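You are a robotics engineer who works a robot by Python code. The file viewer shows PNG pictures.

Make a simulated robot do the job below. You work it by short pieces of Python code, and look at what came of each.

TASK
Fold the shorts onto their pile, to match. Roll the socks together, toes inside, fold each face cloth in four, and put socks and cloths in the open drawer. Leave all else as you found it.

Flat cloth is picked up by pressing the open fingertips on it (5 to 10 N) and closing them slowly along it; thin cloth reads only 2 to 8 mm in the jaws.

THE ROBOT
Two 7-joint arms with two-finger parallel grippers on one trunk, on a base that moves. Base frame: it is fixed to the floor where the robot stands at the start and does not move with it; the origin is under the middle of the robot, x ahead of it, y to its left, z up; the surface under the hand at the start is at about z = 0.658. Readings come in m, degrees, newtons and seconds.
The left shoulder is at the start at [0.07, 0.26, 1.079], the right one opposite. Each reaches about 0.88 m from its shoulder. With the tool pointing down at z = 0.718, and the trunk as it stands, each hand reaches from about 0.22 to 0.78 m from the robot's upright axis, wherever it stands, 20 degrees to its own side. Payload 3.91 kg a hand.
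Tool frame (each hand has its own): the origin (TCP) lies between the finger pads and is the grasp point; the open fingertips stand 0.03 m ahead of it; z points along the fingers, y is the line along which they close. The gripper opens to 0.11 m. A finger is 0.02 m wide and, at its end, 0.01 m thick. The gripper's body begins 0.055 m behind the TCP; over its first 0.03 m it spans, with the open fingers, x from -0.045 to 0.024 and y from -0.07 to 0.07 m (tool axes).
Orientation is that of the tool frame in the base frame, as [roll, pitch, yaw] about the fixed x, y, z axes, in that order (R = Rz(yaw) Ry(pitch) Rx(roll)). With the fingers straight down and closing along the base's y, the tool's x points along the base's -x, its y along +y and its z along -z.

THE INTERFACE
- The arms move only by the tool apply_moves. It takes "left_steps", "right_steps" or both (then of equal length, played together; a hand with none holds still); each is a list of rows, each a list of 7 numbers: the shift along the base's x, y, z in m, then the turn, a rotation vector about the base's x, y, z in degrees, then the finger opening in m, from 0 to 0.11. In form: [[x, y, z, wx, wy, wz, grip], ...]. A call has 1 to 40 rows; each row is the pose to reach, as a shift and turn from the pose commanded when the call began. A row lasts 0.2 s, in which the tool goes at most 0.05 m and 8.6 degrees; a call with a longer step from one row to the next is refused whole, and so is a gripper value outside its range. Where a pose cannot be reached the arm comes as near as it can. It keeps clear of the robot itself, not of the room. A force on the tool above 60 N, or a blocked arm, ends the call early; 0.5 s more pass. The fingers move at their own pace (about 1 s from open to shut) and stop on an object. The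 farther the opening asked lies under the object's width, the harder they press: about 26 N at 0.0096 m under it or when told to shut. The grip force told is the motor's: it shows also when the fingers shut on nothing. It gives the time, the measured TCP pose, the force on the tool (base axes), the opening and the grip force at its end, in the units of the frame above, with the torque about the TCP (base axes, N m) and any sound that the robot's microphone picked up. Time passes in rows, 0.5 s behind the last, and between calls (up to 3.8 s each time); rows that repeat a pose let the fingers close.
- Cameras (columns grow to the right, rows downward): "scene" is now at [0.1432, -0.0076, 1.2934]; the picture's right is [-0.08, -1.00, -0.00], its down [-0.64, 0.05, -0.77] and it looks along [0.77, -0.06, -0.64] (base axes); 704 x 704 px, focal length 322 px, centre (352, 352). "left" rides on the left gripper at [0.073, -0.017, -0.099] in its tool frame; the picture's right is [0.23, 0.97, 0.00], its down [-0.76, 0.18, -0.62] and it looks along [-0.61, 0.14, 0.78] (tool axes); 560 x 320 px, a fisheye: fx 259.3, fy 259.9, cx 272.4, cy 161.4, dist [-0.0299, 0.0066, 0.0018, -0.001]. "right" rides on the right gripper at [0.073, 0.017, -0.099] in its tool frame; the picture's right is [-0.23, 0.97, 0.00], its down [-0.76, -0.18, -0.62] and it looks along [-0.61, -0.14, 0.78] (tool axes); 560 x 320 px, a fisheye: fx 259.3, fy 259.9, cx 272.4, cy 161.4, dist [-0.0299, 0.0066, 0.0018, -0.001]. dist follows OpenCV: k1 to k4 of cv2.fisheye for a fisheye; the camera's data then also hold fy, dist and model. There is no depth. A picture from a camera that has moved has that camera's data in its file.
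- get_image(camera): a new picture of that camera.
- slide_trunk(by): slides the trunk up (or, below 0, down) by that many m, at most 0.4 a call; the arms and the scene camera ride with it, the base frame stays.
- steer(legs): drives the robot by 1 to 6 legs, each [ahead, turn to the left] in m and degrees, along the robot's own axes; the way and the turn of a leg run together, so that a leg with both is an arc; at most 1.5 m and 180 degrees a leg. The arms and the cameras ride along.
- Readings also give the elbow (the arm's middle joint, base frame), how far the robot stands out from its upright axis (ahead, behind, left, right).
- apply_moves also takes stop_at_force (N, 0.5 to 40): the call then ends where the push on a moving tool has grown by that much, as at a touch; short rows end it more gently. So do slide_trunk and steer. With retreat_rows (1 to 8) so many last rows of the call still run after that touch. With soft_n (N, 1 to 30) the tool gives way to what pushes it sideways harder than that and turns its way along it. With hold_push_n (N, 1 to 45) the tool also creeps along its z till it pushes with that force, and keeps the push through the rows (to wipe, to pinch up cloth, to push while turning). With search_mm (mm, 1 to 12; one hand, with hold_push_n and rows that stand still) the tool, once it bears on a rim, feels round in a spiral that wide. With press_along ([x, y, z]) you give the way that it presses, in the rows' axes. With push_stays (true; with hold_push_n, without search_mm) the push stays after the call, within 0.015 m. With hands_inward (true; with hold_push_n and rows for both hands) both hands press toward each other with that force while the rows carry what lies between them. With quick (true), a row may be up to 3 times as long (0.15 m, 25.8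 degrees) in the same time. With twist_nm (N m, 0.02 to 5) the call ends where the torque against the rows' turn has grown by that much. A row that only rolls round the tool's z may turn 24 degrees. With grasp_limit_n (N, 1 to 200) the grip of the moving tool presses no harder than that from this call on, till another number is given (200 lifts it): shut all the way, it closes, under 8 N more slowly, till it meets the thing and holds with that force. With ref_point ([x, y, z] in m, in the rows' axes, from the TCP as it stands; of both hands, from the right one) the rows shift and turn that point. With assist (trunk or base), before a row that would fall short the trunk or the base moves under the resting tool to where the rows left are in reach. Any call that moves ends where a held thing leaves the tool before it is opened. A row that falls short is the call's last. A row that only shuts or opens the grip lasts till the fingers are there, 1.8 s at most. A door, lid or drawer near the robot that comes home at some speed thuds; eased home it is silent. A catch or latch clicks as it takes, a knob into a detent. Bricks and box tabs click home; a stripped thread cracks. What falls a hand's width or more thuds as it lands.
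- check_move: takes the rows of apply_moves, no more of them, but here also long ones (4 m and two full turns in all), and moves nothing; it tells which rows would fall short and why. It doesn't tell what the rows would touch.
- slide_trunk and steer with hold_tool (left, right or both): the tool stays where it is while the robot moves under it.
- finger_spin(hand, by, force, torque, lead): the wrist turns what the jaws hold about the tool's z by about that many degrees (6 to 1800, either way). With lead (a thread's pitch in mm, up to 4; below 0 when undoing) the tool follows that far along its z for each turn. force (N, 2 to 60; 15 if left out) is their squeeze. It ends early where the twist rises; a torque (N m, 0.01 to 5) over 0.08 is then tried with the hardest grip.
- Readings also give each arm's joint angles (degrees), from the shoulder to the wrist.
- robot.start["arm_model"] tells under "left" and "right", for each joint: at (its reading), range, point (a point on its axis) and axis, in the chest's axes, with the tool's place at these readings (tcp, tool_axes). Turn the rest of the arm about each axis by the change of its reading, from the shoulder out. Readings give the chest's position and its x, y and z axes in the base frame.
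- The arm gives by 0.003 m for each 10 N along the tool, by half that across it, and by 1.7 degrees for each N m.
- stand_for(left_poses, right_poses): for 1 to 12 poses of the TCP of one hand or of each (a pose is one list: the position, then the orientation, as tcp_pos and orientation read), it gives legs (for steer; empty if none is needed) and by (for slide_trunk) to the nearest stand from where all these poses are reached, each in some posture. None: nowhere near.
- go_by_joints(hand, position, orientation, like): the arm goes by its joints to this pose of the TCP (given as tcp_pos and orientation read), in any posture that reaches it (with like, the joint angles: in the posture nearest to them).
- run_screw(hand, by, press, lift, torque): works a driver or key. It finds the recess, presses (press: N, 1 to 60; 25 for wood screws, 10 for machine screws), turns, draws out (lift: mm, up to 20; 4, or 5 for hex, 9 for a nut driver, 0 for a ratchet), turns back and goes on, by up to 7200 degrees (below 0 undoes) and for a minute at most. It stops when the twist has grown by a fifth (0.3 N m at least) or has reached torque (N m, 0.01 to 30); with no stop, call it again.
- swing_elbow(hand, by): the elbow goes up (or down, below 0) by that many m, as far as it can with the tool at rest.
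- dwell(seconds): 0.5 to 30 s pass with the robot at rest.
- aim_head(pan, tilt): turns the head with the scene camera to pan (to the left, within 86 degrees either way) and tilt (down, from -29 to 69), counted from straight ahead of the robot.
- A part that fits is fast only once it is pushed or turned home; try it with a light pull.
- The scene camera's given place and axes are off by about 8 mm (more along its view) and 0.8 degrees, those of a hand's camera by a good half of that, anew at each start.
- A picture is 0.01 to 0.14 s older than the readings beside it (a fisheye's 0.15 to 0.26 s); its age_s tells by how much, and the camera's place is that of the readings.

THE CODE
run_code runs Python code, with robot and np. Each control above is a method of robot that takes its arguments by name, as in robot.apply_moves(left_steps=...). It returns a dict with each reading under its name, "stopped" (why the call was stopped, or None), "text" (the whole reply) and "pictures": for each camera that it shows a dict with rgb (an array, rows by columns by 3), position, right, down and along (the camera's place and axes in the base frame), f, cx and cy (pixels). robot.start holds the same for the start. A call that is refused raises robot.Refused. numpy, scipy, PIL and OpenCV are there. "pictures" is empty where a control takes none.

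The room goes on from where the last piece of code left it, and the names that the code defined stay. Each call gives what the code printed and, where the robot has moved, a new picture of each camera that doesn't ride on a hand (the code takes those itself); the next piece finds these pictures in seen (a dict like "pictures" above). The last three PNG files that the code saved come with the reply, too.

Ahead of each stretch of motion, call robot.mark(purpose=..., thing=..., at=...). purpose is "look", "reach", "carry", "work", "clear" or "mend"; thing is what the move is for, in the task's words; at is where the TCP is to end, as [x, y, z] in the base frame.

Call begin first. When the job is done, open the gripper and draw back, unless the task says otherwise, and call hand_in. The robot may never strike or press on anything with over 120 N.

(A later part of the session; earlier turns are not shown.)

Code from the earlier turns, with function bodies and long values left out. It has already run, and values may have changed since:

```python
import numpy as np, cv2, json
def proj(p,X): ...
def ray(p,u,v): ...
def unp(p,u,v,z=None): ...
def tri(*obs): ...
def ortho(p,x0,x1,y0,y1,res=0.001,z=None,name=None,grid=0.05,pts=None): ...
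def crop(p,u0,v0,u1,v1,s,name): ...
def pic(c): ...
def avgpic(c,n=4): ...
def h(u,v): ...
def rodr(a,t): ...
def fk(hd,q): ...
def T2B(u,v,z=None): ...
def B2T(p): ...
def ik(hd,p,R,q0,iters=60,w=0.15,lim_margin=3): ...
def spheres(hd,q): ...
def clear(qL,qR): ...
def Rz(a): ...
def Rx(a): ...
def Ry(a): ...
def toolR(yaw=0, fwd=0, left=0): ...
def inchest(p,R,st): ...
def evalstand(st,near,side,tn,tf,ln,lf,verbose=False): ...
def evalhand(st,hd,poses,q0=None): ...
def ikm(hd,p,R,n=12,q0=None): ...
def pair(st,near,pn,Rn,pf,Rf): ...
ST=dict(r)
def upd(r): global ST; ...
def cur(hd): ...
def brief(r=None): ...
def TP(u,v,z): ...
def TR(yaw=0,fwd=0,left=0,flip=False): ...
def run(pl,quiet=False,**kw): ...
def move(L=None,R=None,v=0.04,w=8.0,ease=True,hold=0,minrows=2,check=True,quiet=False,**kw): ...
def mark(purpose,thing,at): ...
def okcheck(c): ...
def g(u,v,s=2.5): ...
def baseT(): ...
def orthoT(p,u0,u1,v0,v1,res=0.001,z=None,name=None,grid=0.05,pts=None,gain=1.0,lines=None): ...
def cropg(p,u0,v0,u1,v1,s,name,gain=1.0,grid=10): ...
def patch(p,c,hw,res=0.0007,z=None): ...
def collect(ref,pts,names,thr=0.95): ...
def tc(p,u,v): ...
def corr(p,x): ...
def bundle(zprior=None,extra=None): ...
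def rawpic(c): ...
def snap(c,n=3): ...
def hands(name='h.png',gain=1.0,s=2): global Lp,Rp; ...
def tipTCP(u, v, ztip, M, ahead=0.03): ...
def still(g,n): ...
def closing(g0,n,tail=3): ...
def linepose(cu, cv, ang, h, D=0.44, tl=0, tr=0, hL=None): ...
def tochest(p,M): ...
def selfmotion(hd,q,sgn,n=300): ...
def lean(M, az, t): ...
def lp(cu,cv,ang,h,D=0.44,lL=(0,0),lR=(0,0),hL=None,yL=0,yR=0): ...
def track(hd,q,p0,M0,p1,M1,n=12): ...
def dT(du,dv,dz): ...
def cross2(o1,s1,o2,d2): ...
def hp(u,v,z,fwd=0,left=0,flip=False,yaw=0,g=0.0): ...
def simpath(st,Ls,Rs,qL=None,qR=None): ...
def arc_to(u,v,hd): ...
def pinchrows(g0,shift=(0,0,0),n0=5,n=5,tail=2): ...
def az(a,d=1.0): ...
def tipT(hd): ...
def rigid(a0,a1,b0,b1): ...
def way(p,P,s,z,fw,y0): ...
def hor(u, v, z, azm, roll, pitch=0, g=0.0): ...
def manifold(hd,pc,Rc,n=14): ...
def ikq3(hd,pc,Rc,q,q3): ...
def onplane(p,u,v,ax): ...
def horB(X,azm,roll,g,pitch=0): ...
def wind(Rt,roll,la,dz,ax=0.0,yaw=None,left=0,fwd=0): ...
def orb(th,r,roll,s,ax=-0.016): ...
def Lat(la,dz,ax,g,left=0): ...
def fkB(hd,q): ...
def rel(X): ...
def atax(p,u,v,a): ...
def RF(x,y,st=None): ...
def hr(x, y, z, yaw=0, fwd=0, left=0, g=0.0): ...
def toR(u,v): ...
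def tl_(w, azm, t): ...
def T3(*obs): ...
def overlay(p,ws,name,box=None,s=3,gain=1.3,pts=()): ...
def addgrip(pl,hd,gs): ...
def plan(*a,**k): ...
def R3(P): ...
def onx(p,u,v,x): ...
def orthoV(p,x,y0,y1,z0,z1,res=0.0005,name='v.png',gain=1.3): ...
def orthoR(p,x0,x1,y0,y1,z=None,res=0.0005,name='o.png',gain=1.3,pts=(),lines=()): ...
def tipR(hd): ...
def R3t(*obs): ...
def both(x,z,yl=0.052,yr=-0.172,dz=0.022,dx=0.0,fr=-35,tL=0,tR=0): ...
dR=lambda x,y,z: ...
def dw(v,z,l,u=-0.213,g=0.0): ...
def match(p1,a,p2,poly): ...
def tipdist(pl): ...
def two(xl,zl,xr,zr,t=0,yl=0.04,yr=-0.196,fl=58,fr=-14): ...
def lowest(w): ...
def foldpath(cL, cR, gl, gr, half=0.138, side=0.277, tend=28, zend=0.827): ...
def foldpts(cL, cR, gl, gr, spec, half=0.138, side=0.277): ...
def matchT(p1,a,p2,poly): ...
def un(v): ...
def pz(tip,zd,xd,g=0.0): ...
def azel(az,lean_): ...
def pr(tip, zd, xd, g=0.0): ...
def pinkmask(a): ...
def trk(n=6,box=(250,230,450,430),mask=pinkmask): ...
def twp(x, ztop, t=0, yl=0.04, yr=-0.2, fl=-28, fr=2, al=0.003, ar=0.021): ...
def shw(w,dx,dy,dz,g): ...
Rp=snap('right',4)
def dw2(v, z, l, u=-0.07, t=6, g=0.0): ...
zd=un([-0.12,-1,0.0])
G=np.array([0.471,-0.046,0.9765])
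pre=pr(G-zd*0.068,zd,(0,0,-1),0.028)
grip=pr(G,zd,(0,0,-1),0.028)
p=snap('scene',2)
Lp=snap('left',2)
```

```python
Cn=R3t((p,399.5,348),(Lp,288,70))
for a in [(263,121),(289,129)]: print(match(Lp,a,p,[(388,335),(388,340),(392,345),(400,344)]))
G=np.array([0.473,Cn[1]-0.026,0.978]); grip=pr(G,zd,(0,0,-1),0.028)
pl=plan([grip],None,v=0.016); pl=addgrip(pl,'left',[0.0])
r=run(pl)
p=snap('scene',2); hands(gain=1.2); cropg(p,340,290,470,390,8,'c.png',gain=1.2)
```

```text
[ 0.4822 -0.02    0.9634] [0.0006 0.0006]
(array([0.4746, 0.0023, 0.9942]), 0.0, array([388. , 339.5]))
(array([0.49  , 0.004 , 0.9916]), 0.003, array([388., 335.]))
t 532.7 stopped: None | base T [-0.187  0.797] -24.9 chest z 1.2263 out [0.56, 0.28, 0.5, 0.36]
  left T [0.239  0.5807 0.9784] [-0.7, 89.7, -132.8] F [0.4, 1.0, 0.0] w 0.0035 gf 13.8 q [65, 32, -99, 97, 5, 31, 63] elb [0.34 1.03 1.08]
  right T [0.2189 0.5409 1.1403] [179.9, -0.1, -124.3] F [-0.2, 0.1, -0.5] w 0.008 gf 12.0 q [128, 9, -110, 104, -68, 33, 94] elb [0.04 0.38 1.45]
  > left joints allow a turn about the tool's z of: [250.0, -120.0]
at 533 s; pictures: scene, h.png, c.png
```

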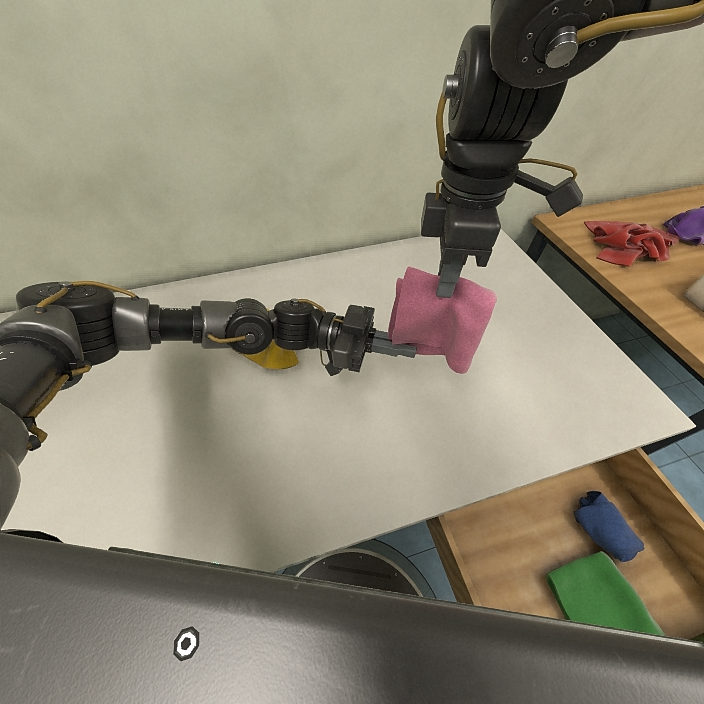

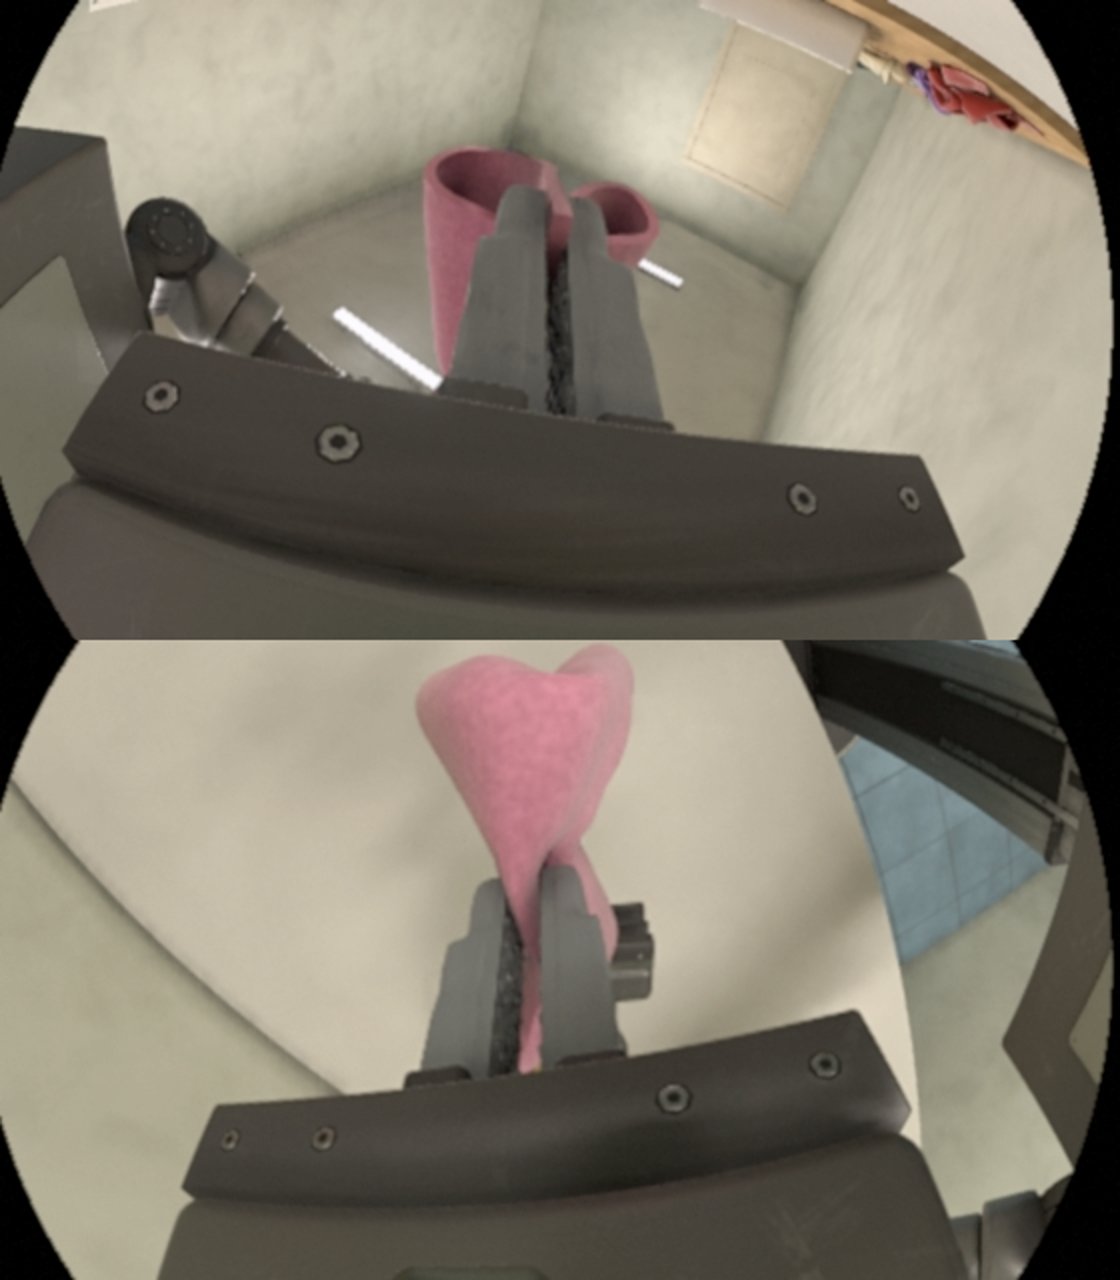

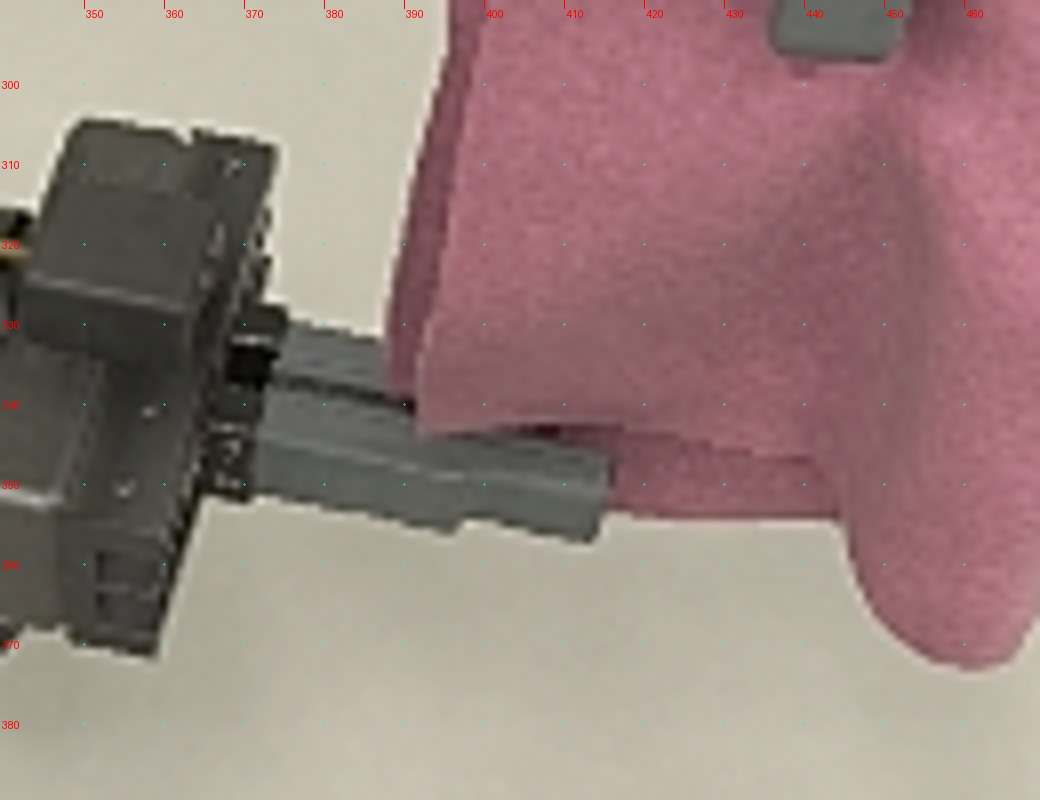

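```python
mark('mend','pink face cloth',hr(0.47,0.10,1.21)[0])
Ls=[hr(0.472,0.0,1.0,yaw=86,fwd=-75),hr(0.47,0.035,1.07,yaw=80,fwd=-52)]
Rs=[hr(0.476,-0.075,1.095,yaw=-90,fwd=-5),hr(0.474,-0.095,1.06,yaw=-90,fwd=-18)]
pl=plan(Ls,Rs,v=0.03,w=7); print(tipdist(pl)); pl=addgrip(pl,'right',[0.035]); r=run(pl,quiet=True)
Ls=[hr(0.47,0.06,1.13,yaw=50,fwd=-30),hr(0.47,0.085,1.19,yaw=-10,fwd=-8),hr(0.47,0.10,1.21,yaw=-80,fwd=8)]
Rs=[hr(0.47,-0.15,1.075,yaw=-90,fwd=-30,g=0.035),hr(0.465,-0.17,1.03,yaw=-90,fwd=-48,g=0.03),hr(0.46,-0.15,1.0,yaw=-90,fwd=-58,g=0.028)]
r=move(L=Ls,R=Rs,v=0.03,w=7.5)
```

```text
[0.13  0.126 0.122 0.119 0.117 0.12  0.126 0.13 ]
t 540.6 stopped: None | base T [-0.187  0.797] -24.9 chest z 1.2264 out [0.53, 0.28, 0.4, 0.65]
  left T [0.2826 0.6926 1.2397] [-180.0, -8.0, -115.1] F [0.0, -0.2, -0.6] w 0.0032 gf 13.2 q [148, 14, -124, 105, -48, 48, -75] elb [0.21 0.98 1.53]
  right T [0.1568 0.4432 1.0156] [-179.8, 58.2, -124.4] F [0.0, 0.3, 0.4] w 0.029 gf 0.1 q [92, 60, -108, 118, -24, 24, 66] elb [-0.16  0.16  1.23]
  > left joints allow a turn about the tool's z of: [100.0, -250.0]
  > right joints allow a turn about the tool's z of: [100.0, -240.0]
at 541 s; pictures: scene
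```

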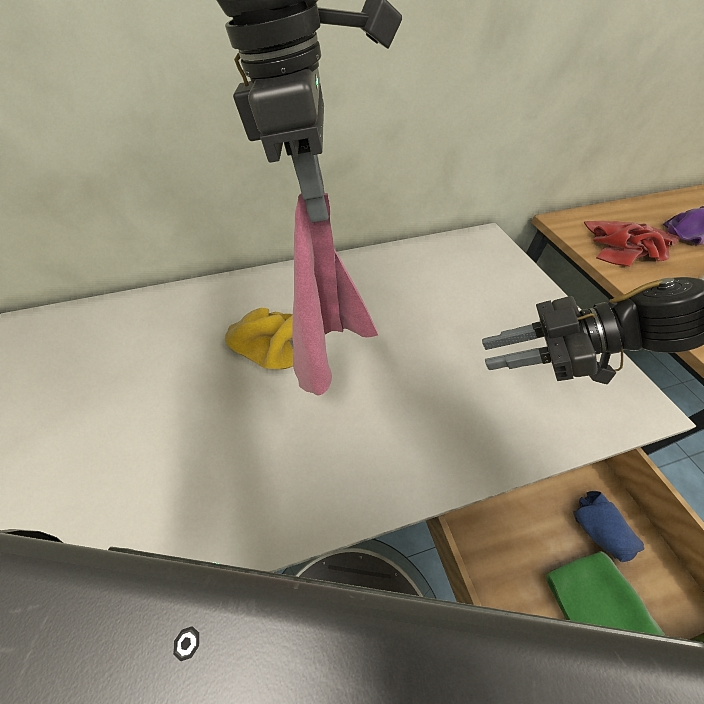

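```python
hands(gain=1.2); p=snap('scene',2); cropg(p,270,200,400,420,5,'c2.png',gain=1.2); cropg(Rp,200,10,340,220,5,'c3.png',gain=1.2)
```

```text
at 543 s; pictures: h.png, c2.png, c3.png
```

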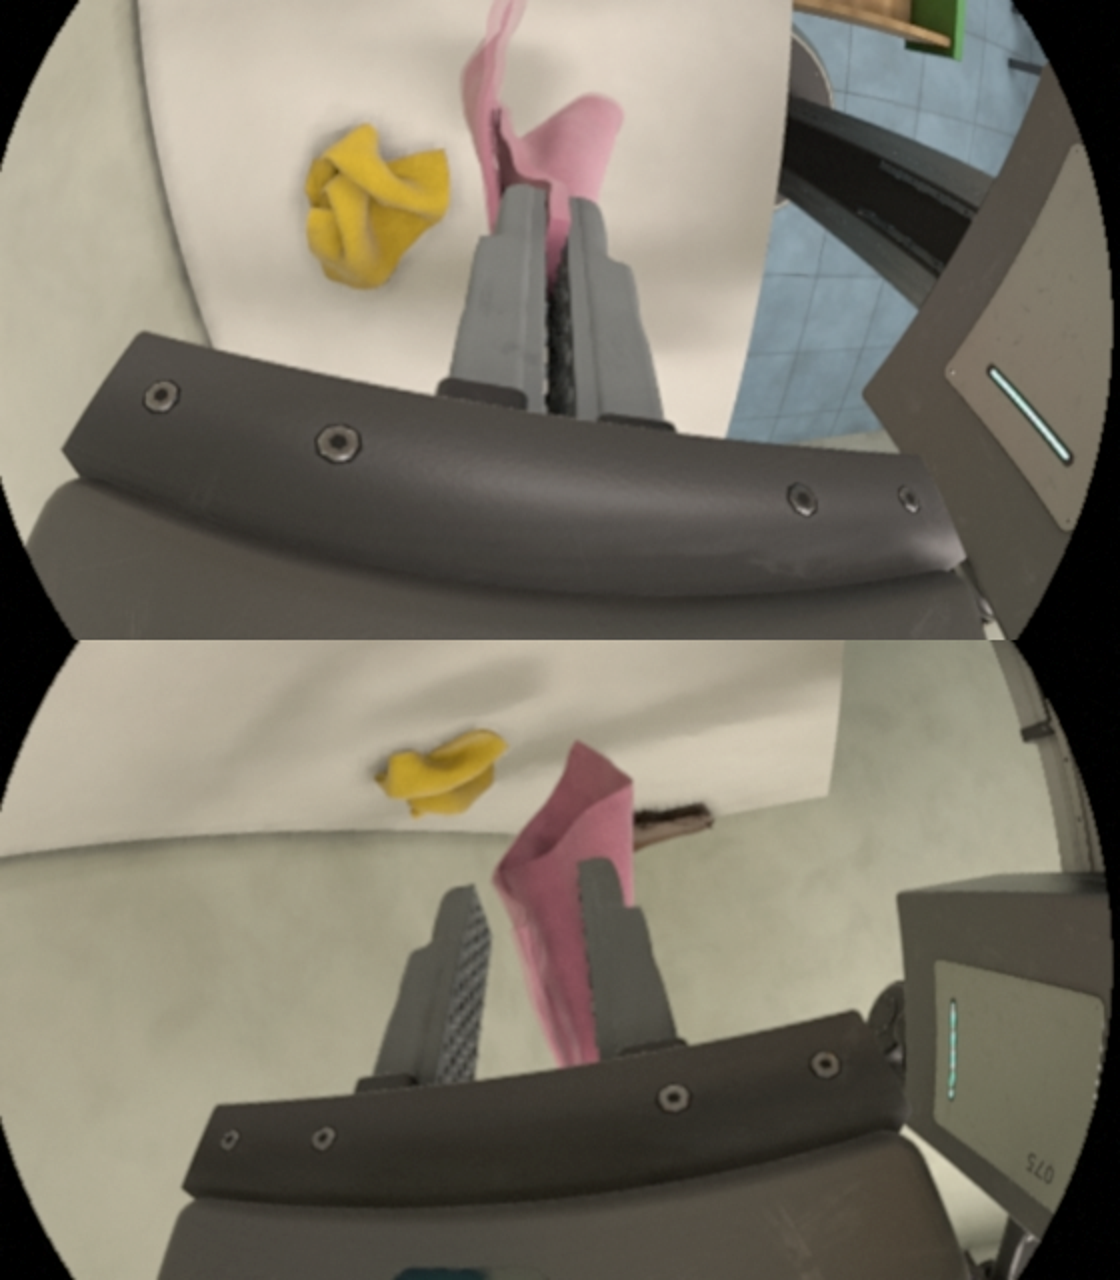

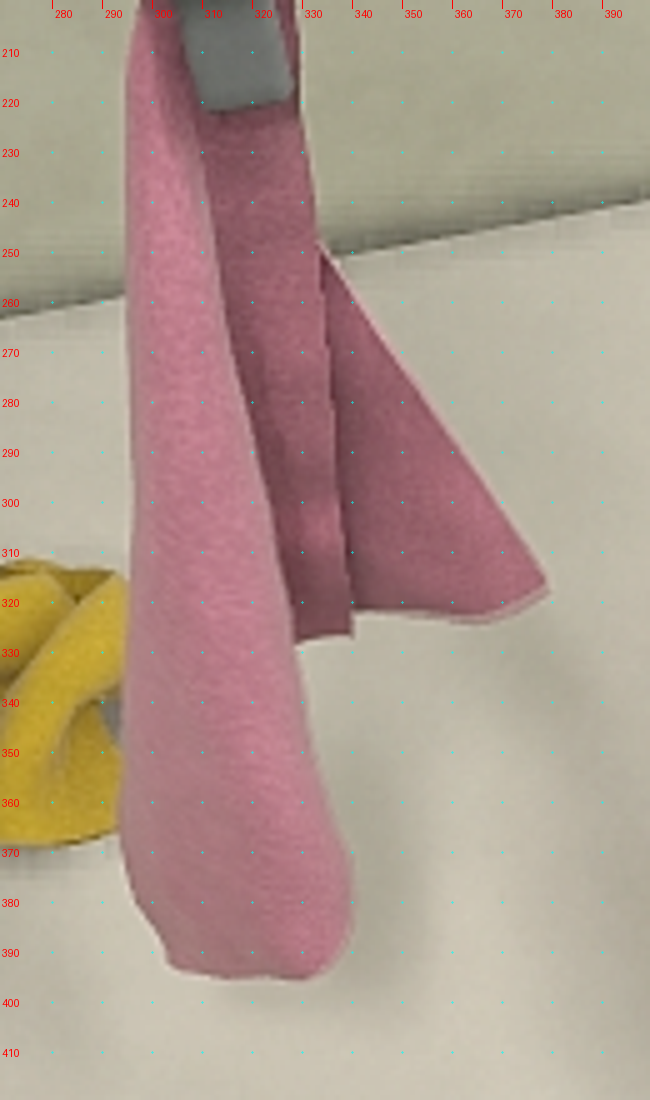

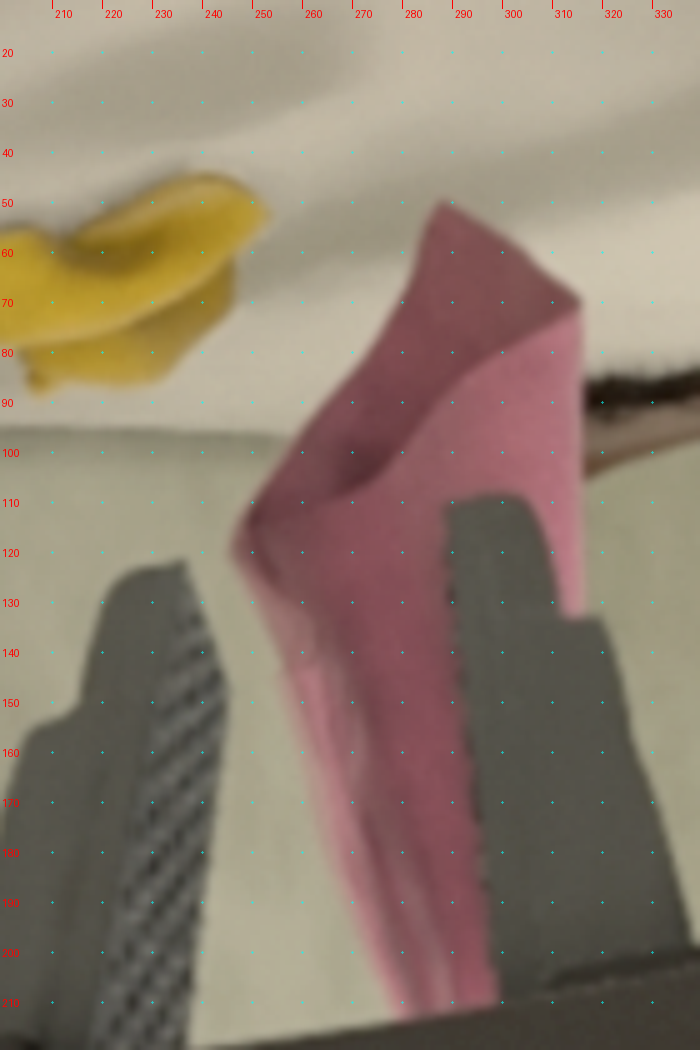

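```python
p=snap('scene',3); Lp=snap('left',3); Rp=snap('right',3)
cropg(p,310,240,395,340,10,'c.png',gain=1.5); cropg(Lp,215,0,320,130,8,'c2.png',gain=1.0); cropg(Rp,235,85,300,200,9,'c3.png',gain=1.4)
```

```text
at 545 s; pictures: c.png, c2.png, c3.png
```

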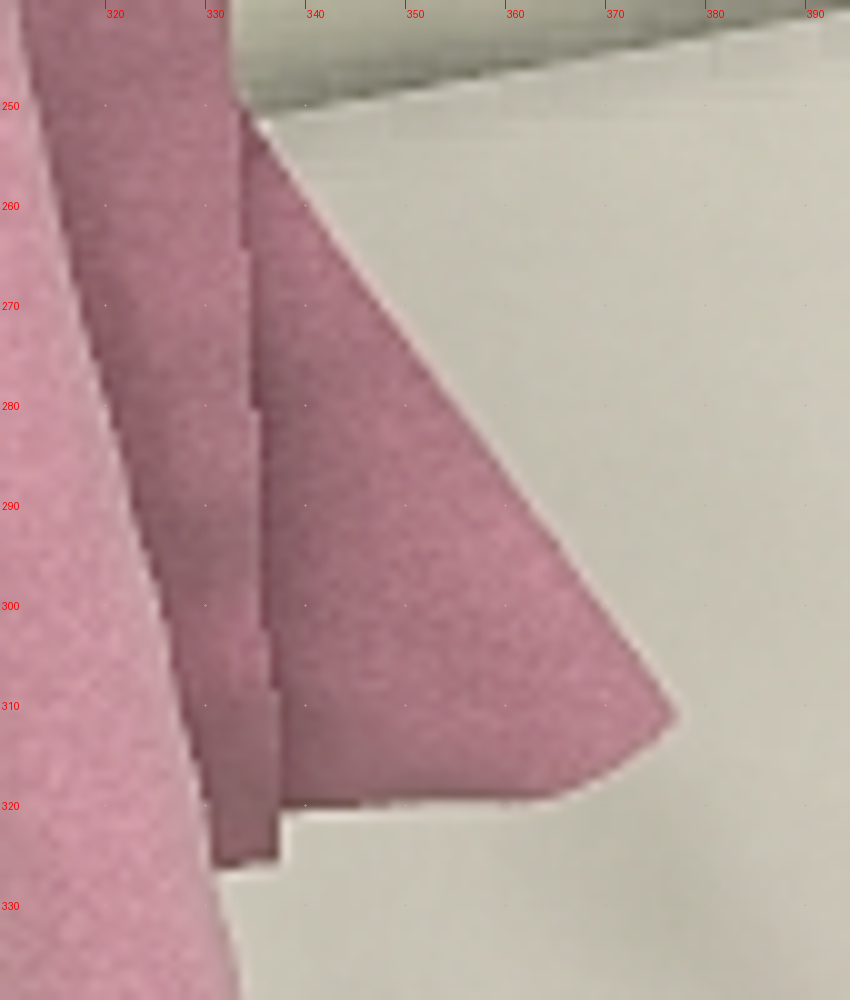

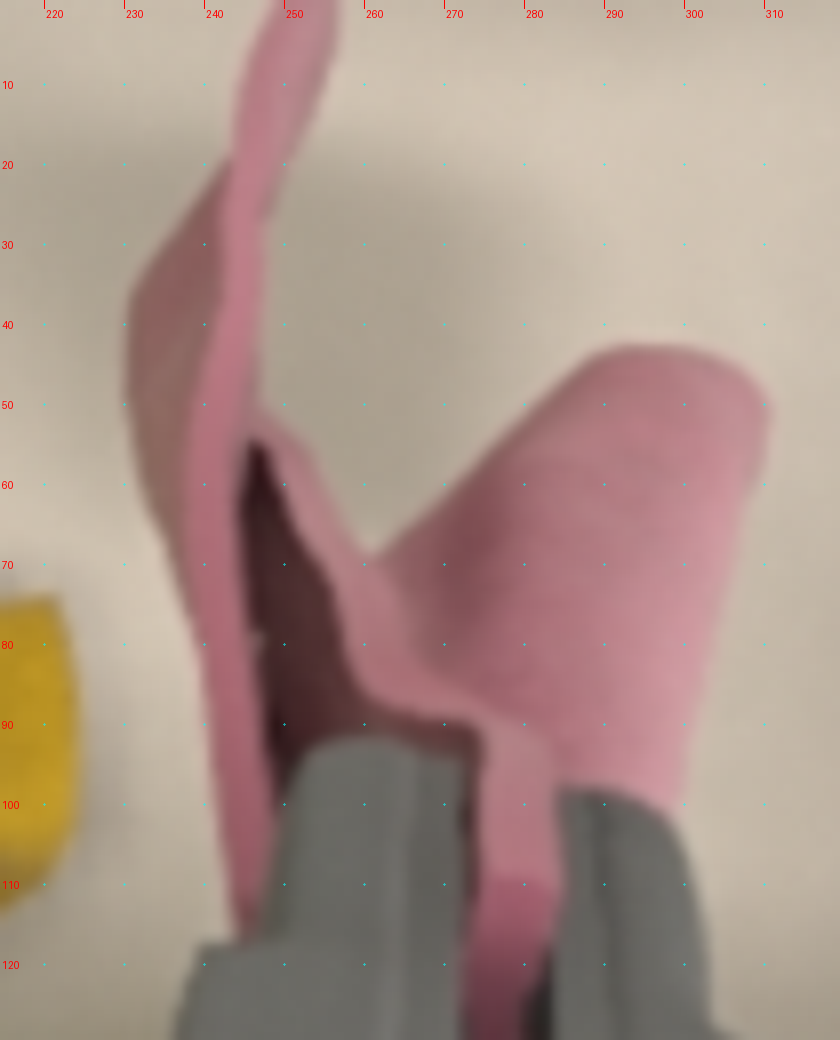

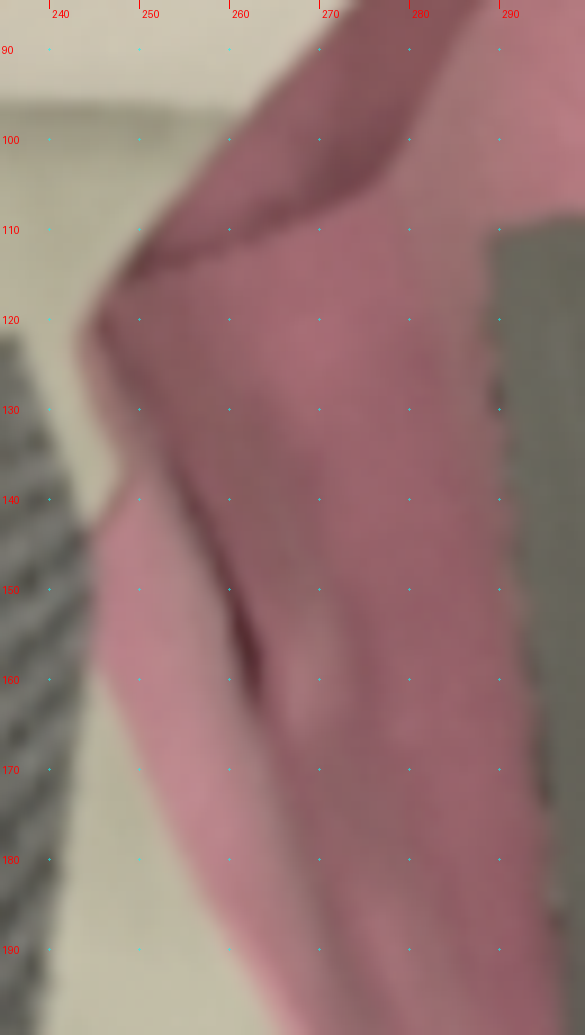

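```python
w1=hr(0.465,0.10,1.205,yaw=-122,fwd=38)
simpath((*baseT(),ST['chest position'][2]),[w1],[cur('right')],np.array(ST['left_joint angles']),np.array(ST['right_joint angles']))
r=move(L=[w1],v=0.03,w=5)
```

```text
l [135, 29, -125, 99, -29, 63, -113] e0.000/0 d0.493 elb[0.29 1.04 1.46] r [92, 59, -108, 117, -24, 24, 66] e0.000/0 d0.414 elb[-0.16  0.16  1.23] [0.314 0.187]
t 547.7 stopped: None | base T [-0.187  0.797] -24.9 chest z 1.2264 out [0.58, 0.28, 0.5, 0.65]
  left T [0.2912 0.7019 1.2288] [180.0, -37.7, -156.7] F [0.3, 0.3, -0.4] w 0.0032 gf 13.2 q [135, 28, -124, 99, -30, 62, -112] elb [0.29 1.04 1.46]
  right T [0.156  0.4433 1.0163] [-179.8, 58.2, -124.4] F [0.0, 0.3, 0.3] w 0.029 gf 0.1 q [92, 60, -108, 118, -24, 24, 66] elb [-0.16  0.16  1.23]
  > left joints allow a turn about the tool's z of: [70.0, -300.0]
at 548 s; pictures: scene
```

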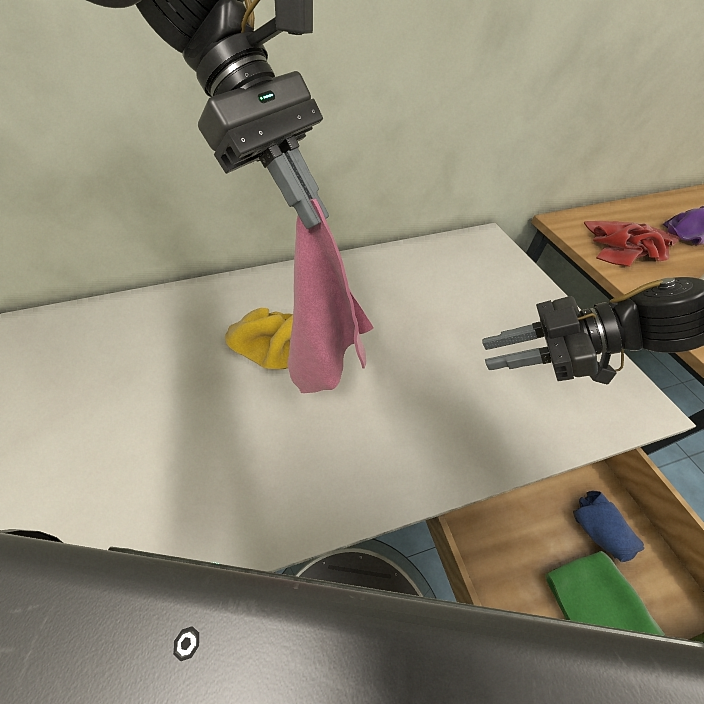

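```python
hands(gain=1.2); p=snap('scene',2); cropg(p,270,200,400,420,5,'c2.png',gain=1.2); cropg(Rp,200,10,340,220,5,'c3.png',gain=1.2)
```

```text
at 550 s; pictures: h.png, c2.png, c3.png
```

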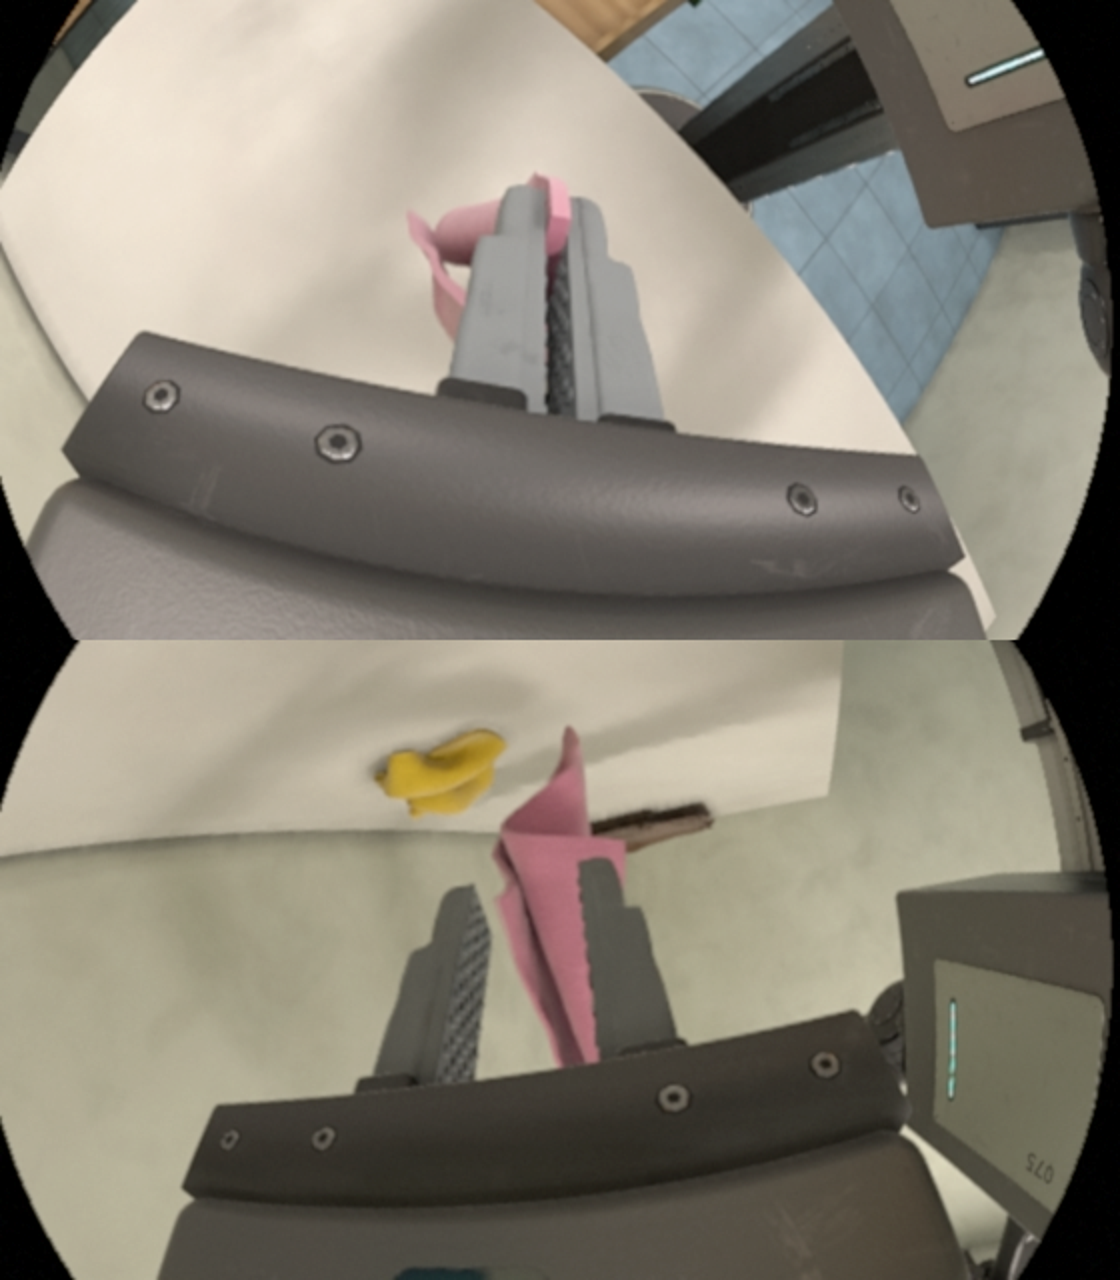

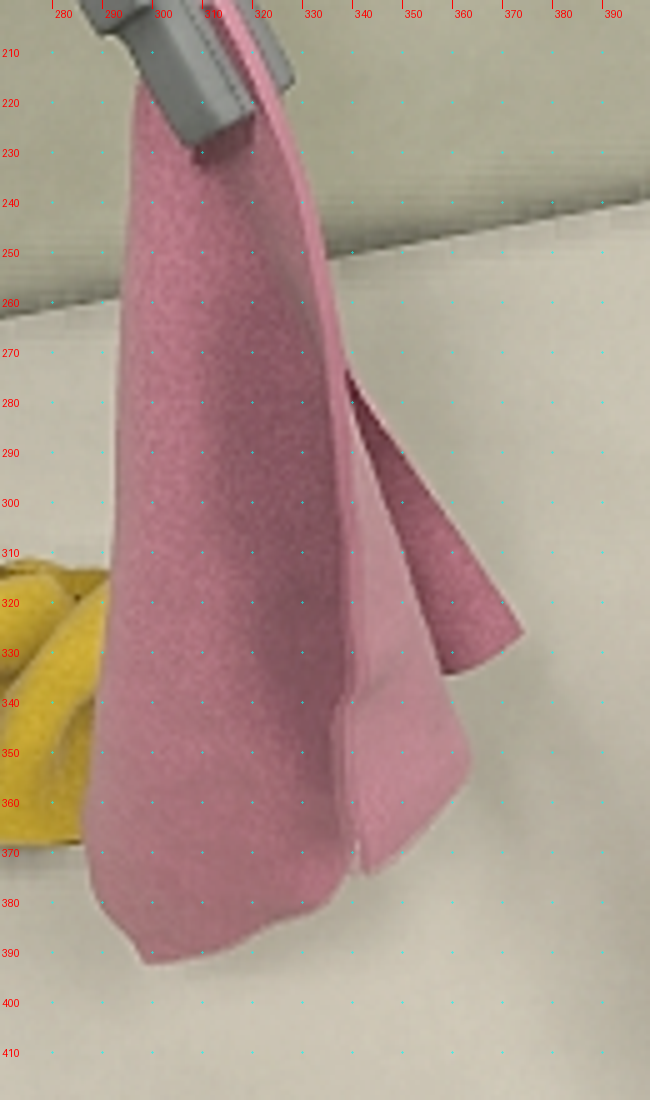

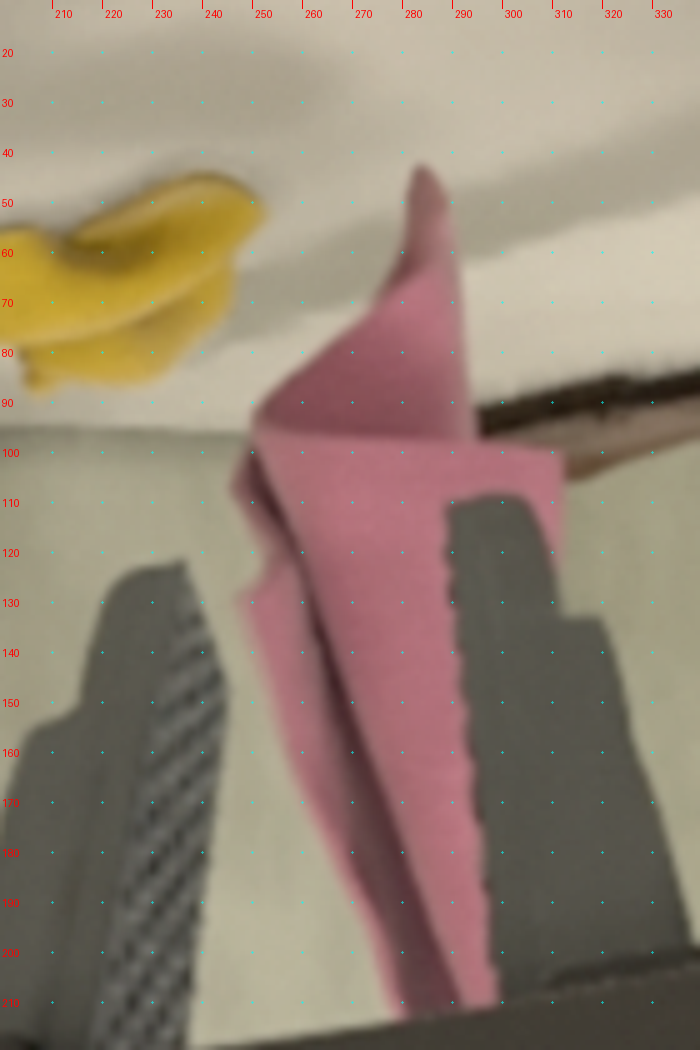

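```python
p=snap('scene',2); Rp=snap('right',2); cropg(p,315,310,390,390,11,'c.png',gain=1.3); cropg(Rp,235,80,325,150,10,'c2.png',gain=1.3)
R3t((p,343,374.5),(Rp,312,100)); R3t((p,363,350),(Rp,251,95)); print(match(Rp,(280,98),p,[(343,374),(352,364),(363,351)])); R3t((p,374,326),(Rp,247,129)); print(tipR('left'))
```

```text
[0.4148 0.0697 0.9651] [0.0004 0.0004]
[0.4927 0.0442 0.9413] [0.0045 0.0045]
(array([0.4586, 0.0509, 0.9558]), 0.0002, array([357.5, 357.5]))
[0.5069 0.028  0.9891] [0.0009 0.0009]
[0.4642 0.0997 1.2051]
at 552 s; pictures: c.png, c2.png
```

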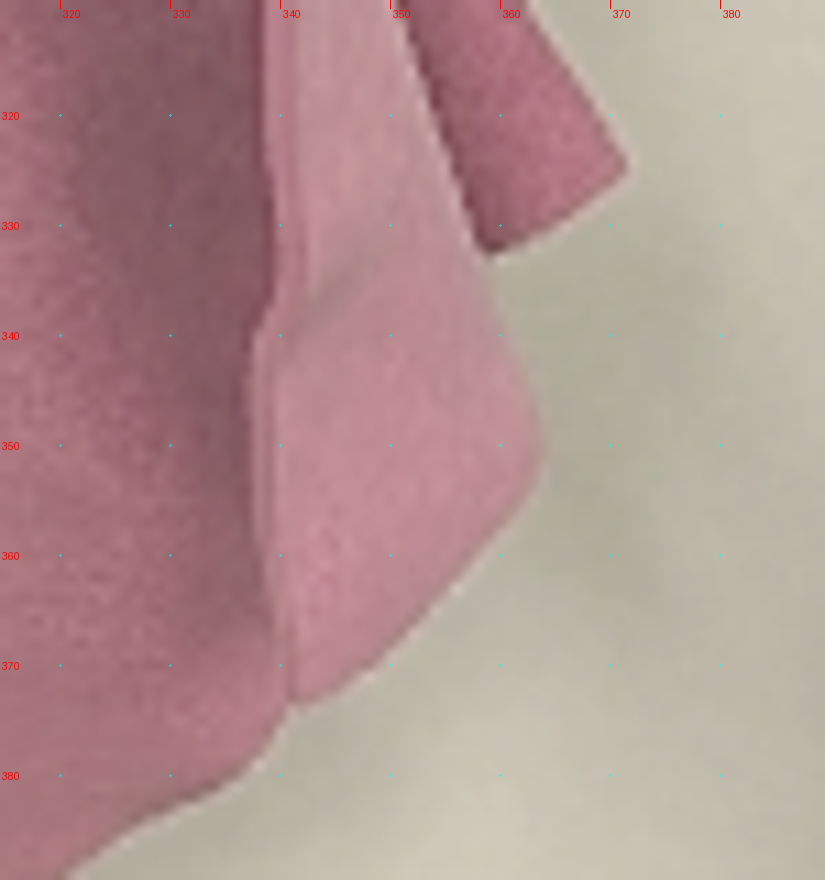

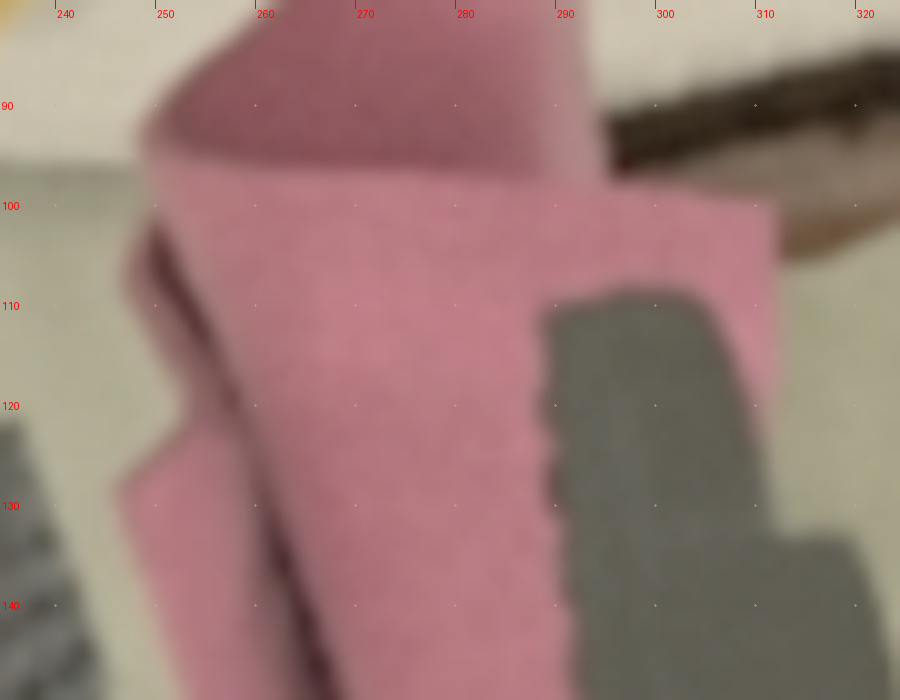

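```python
Ls=[hr(0.475,0.095,1.205,yaw=-70,fwd=38),hr(0.485,0.09,1.205,yaw=-20,fwd=38)]
Rs=[hr(0.48,-0.11,1.0,yaw=-93,fwd=-65,g=0.028),hr(0.505,-0.055,0.995,yaw=-98,fwd=-72,g=0.028)]
simpath((*baseT(),ST['chest position'][2]),Ls,Rs,np.array(ST['left_joint angles']),np.array(ST['right_joint angles']))
r=move(L=Ls,R=Rs,v=0.03,w=6)
```

```text
l [138, 39, -114, 122, -37, 22, -61] e0.000/0 d0.392 elb[0.28 1.11 1.45] r [86, 55, -106, 115, -15, 20, 68] e0.000/0 d0.424 elb[-0.14  0.17  1.2 ] [0.284 0.202]
 l [148, 20, -114, 131, -53, 2, 2] e0.000/0 d0.348 elb[0.21 1.01 1.53] r [79, 48, -104, 112, -5, 13, 70] e0.000/0 d0.438 elb[-0.1   0.18  1.17] [0.241 0.113]
t 556.4 stopped: None | base T [-0.187  0.797] -24.9 chest z 1.226 out [0.55, 0.28, 0.43, 0.6]
  left T [0.2776 0.6872 1.2292] [179.9, -38.3, -54.7] F [-0.1, -0.3, -0.4] w 0.0032 gf 13.4 q [150, 19, -116, 131, -50, 2, 3] elb [0.21 1.01 1.54]
  right T [0.2319 0.5104 1.0043] [179.9, 72.0, -132.9] F [-0.1, 0.4, 0.2] w 0.029 gf 0.1 q [79, 49, -104, 113, -6, 13, 69] elb [-0.1   0.18  1.17]
  > left joints allow a turn about the tool's z of: [170.0, -170.0]
  > right joints allow a turn about the tool's z of: [100.0, -250.0]
at 556 s; pictures: scene
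```

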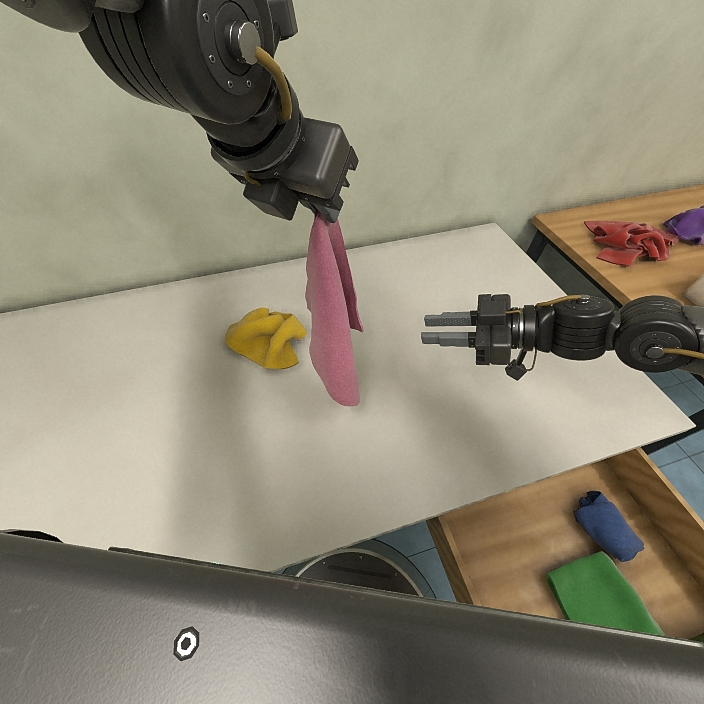

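```python
hands(gain=1.2); p=snap('scene',2); cropg(p,280,200,420,400,6,'c2.png',gain=1.2); cropg(Rp,170,0,340,200,6,'c3.png',gain=1.2)
```

```text
at 558 s; pictures: h.png, c2.png, c3.png
```

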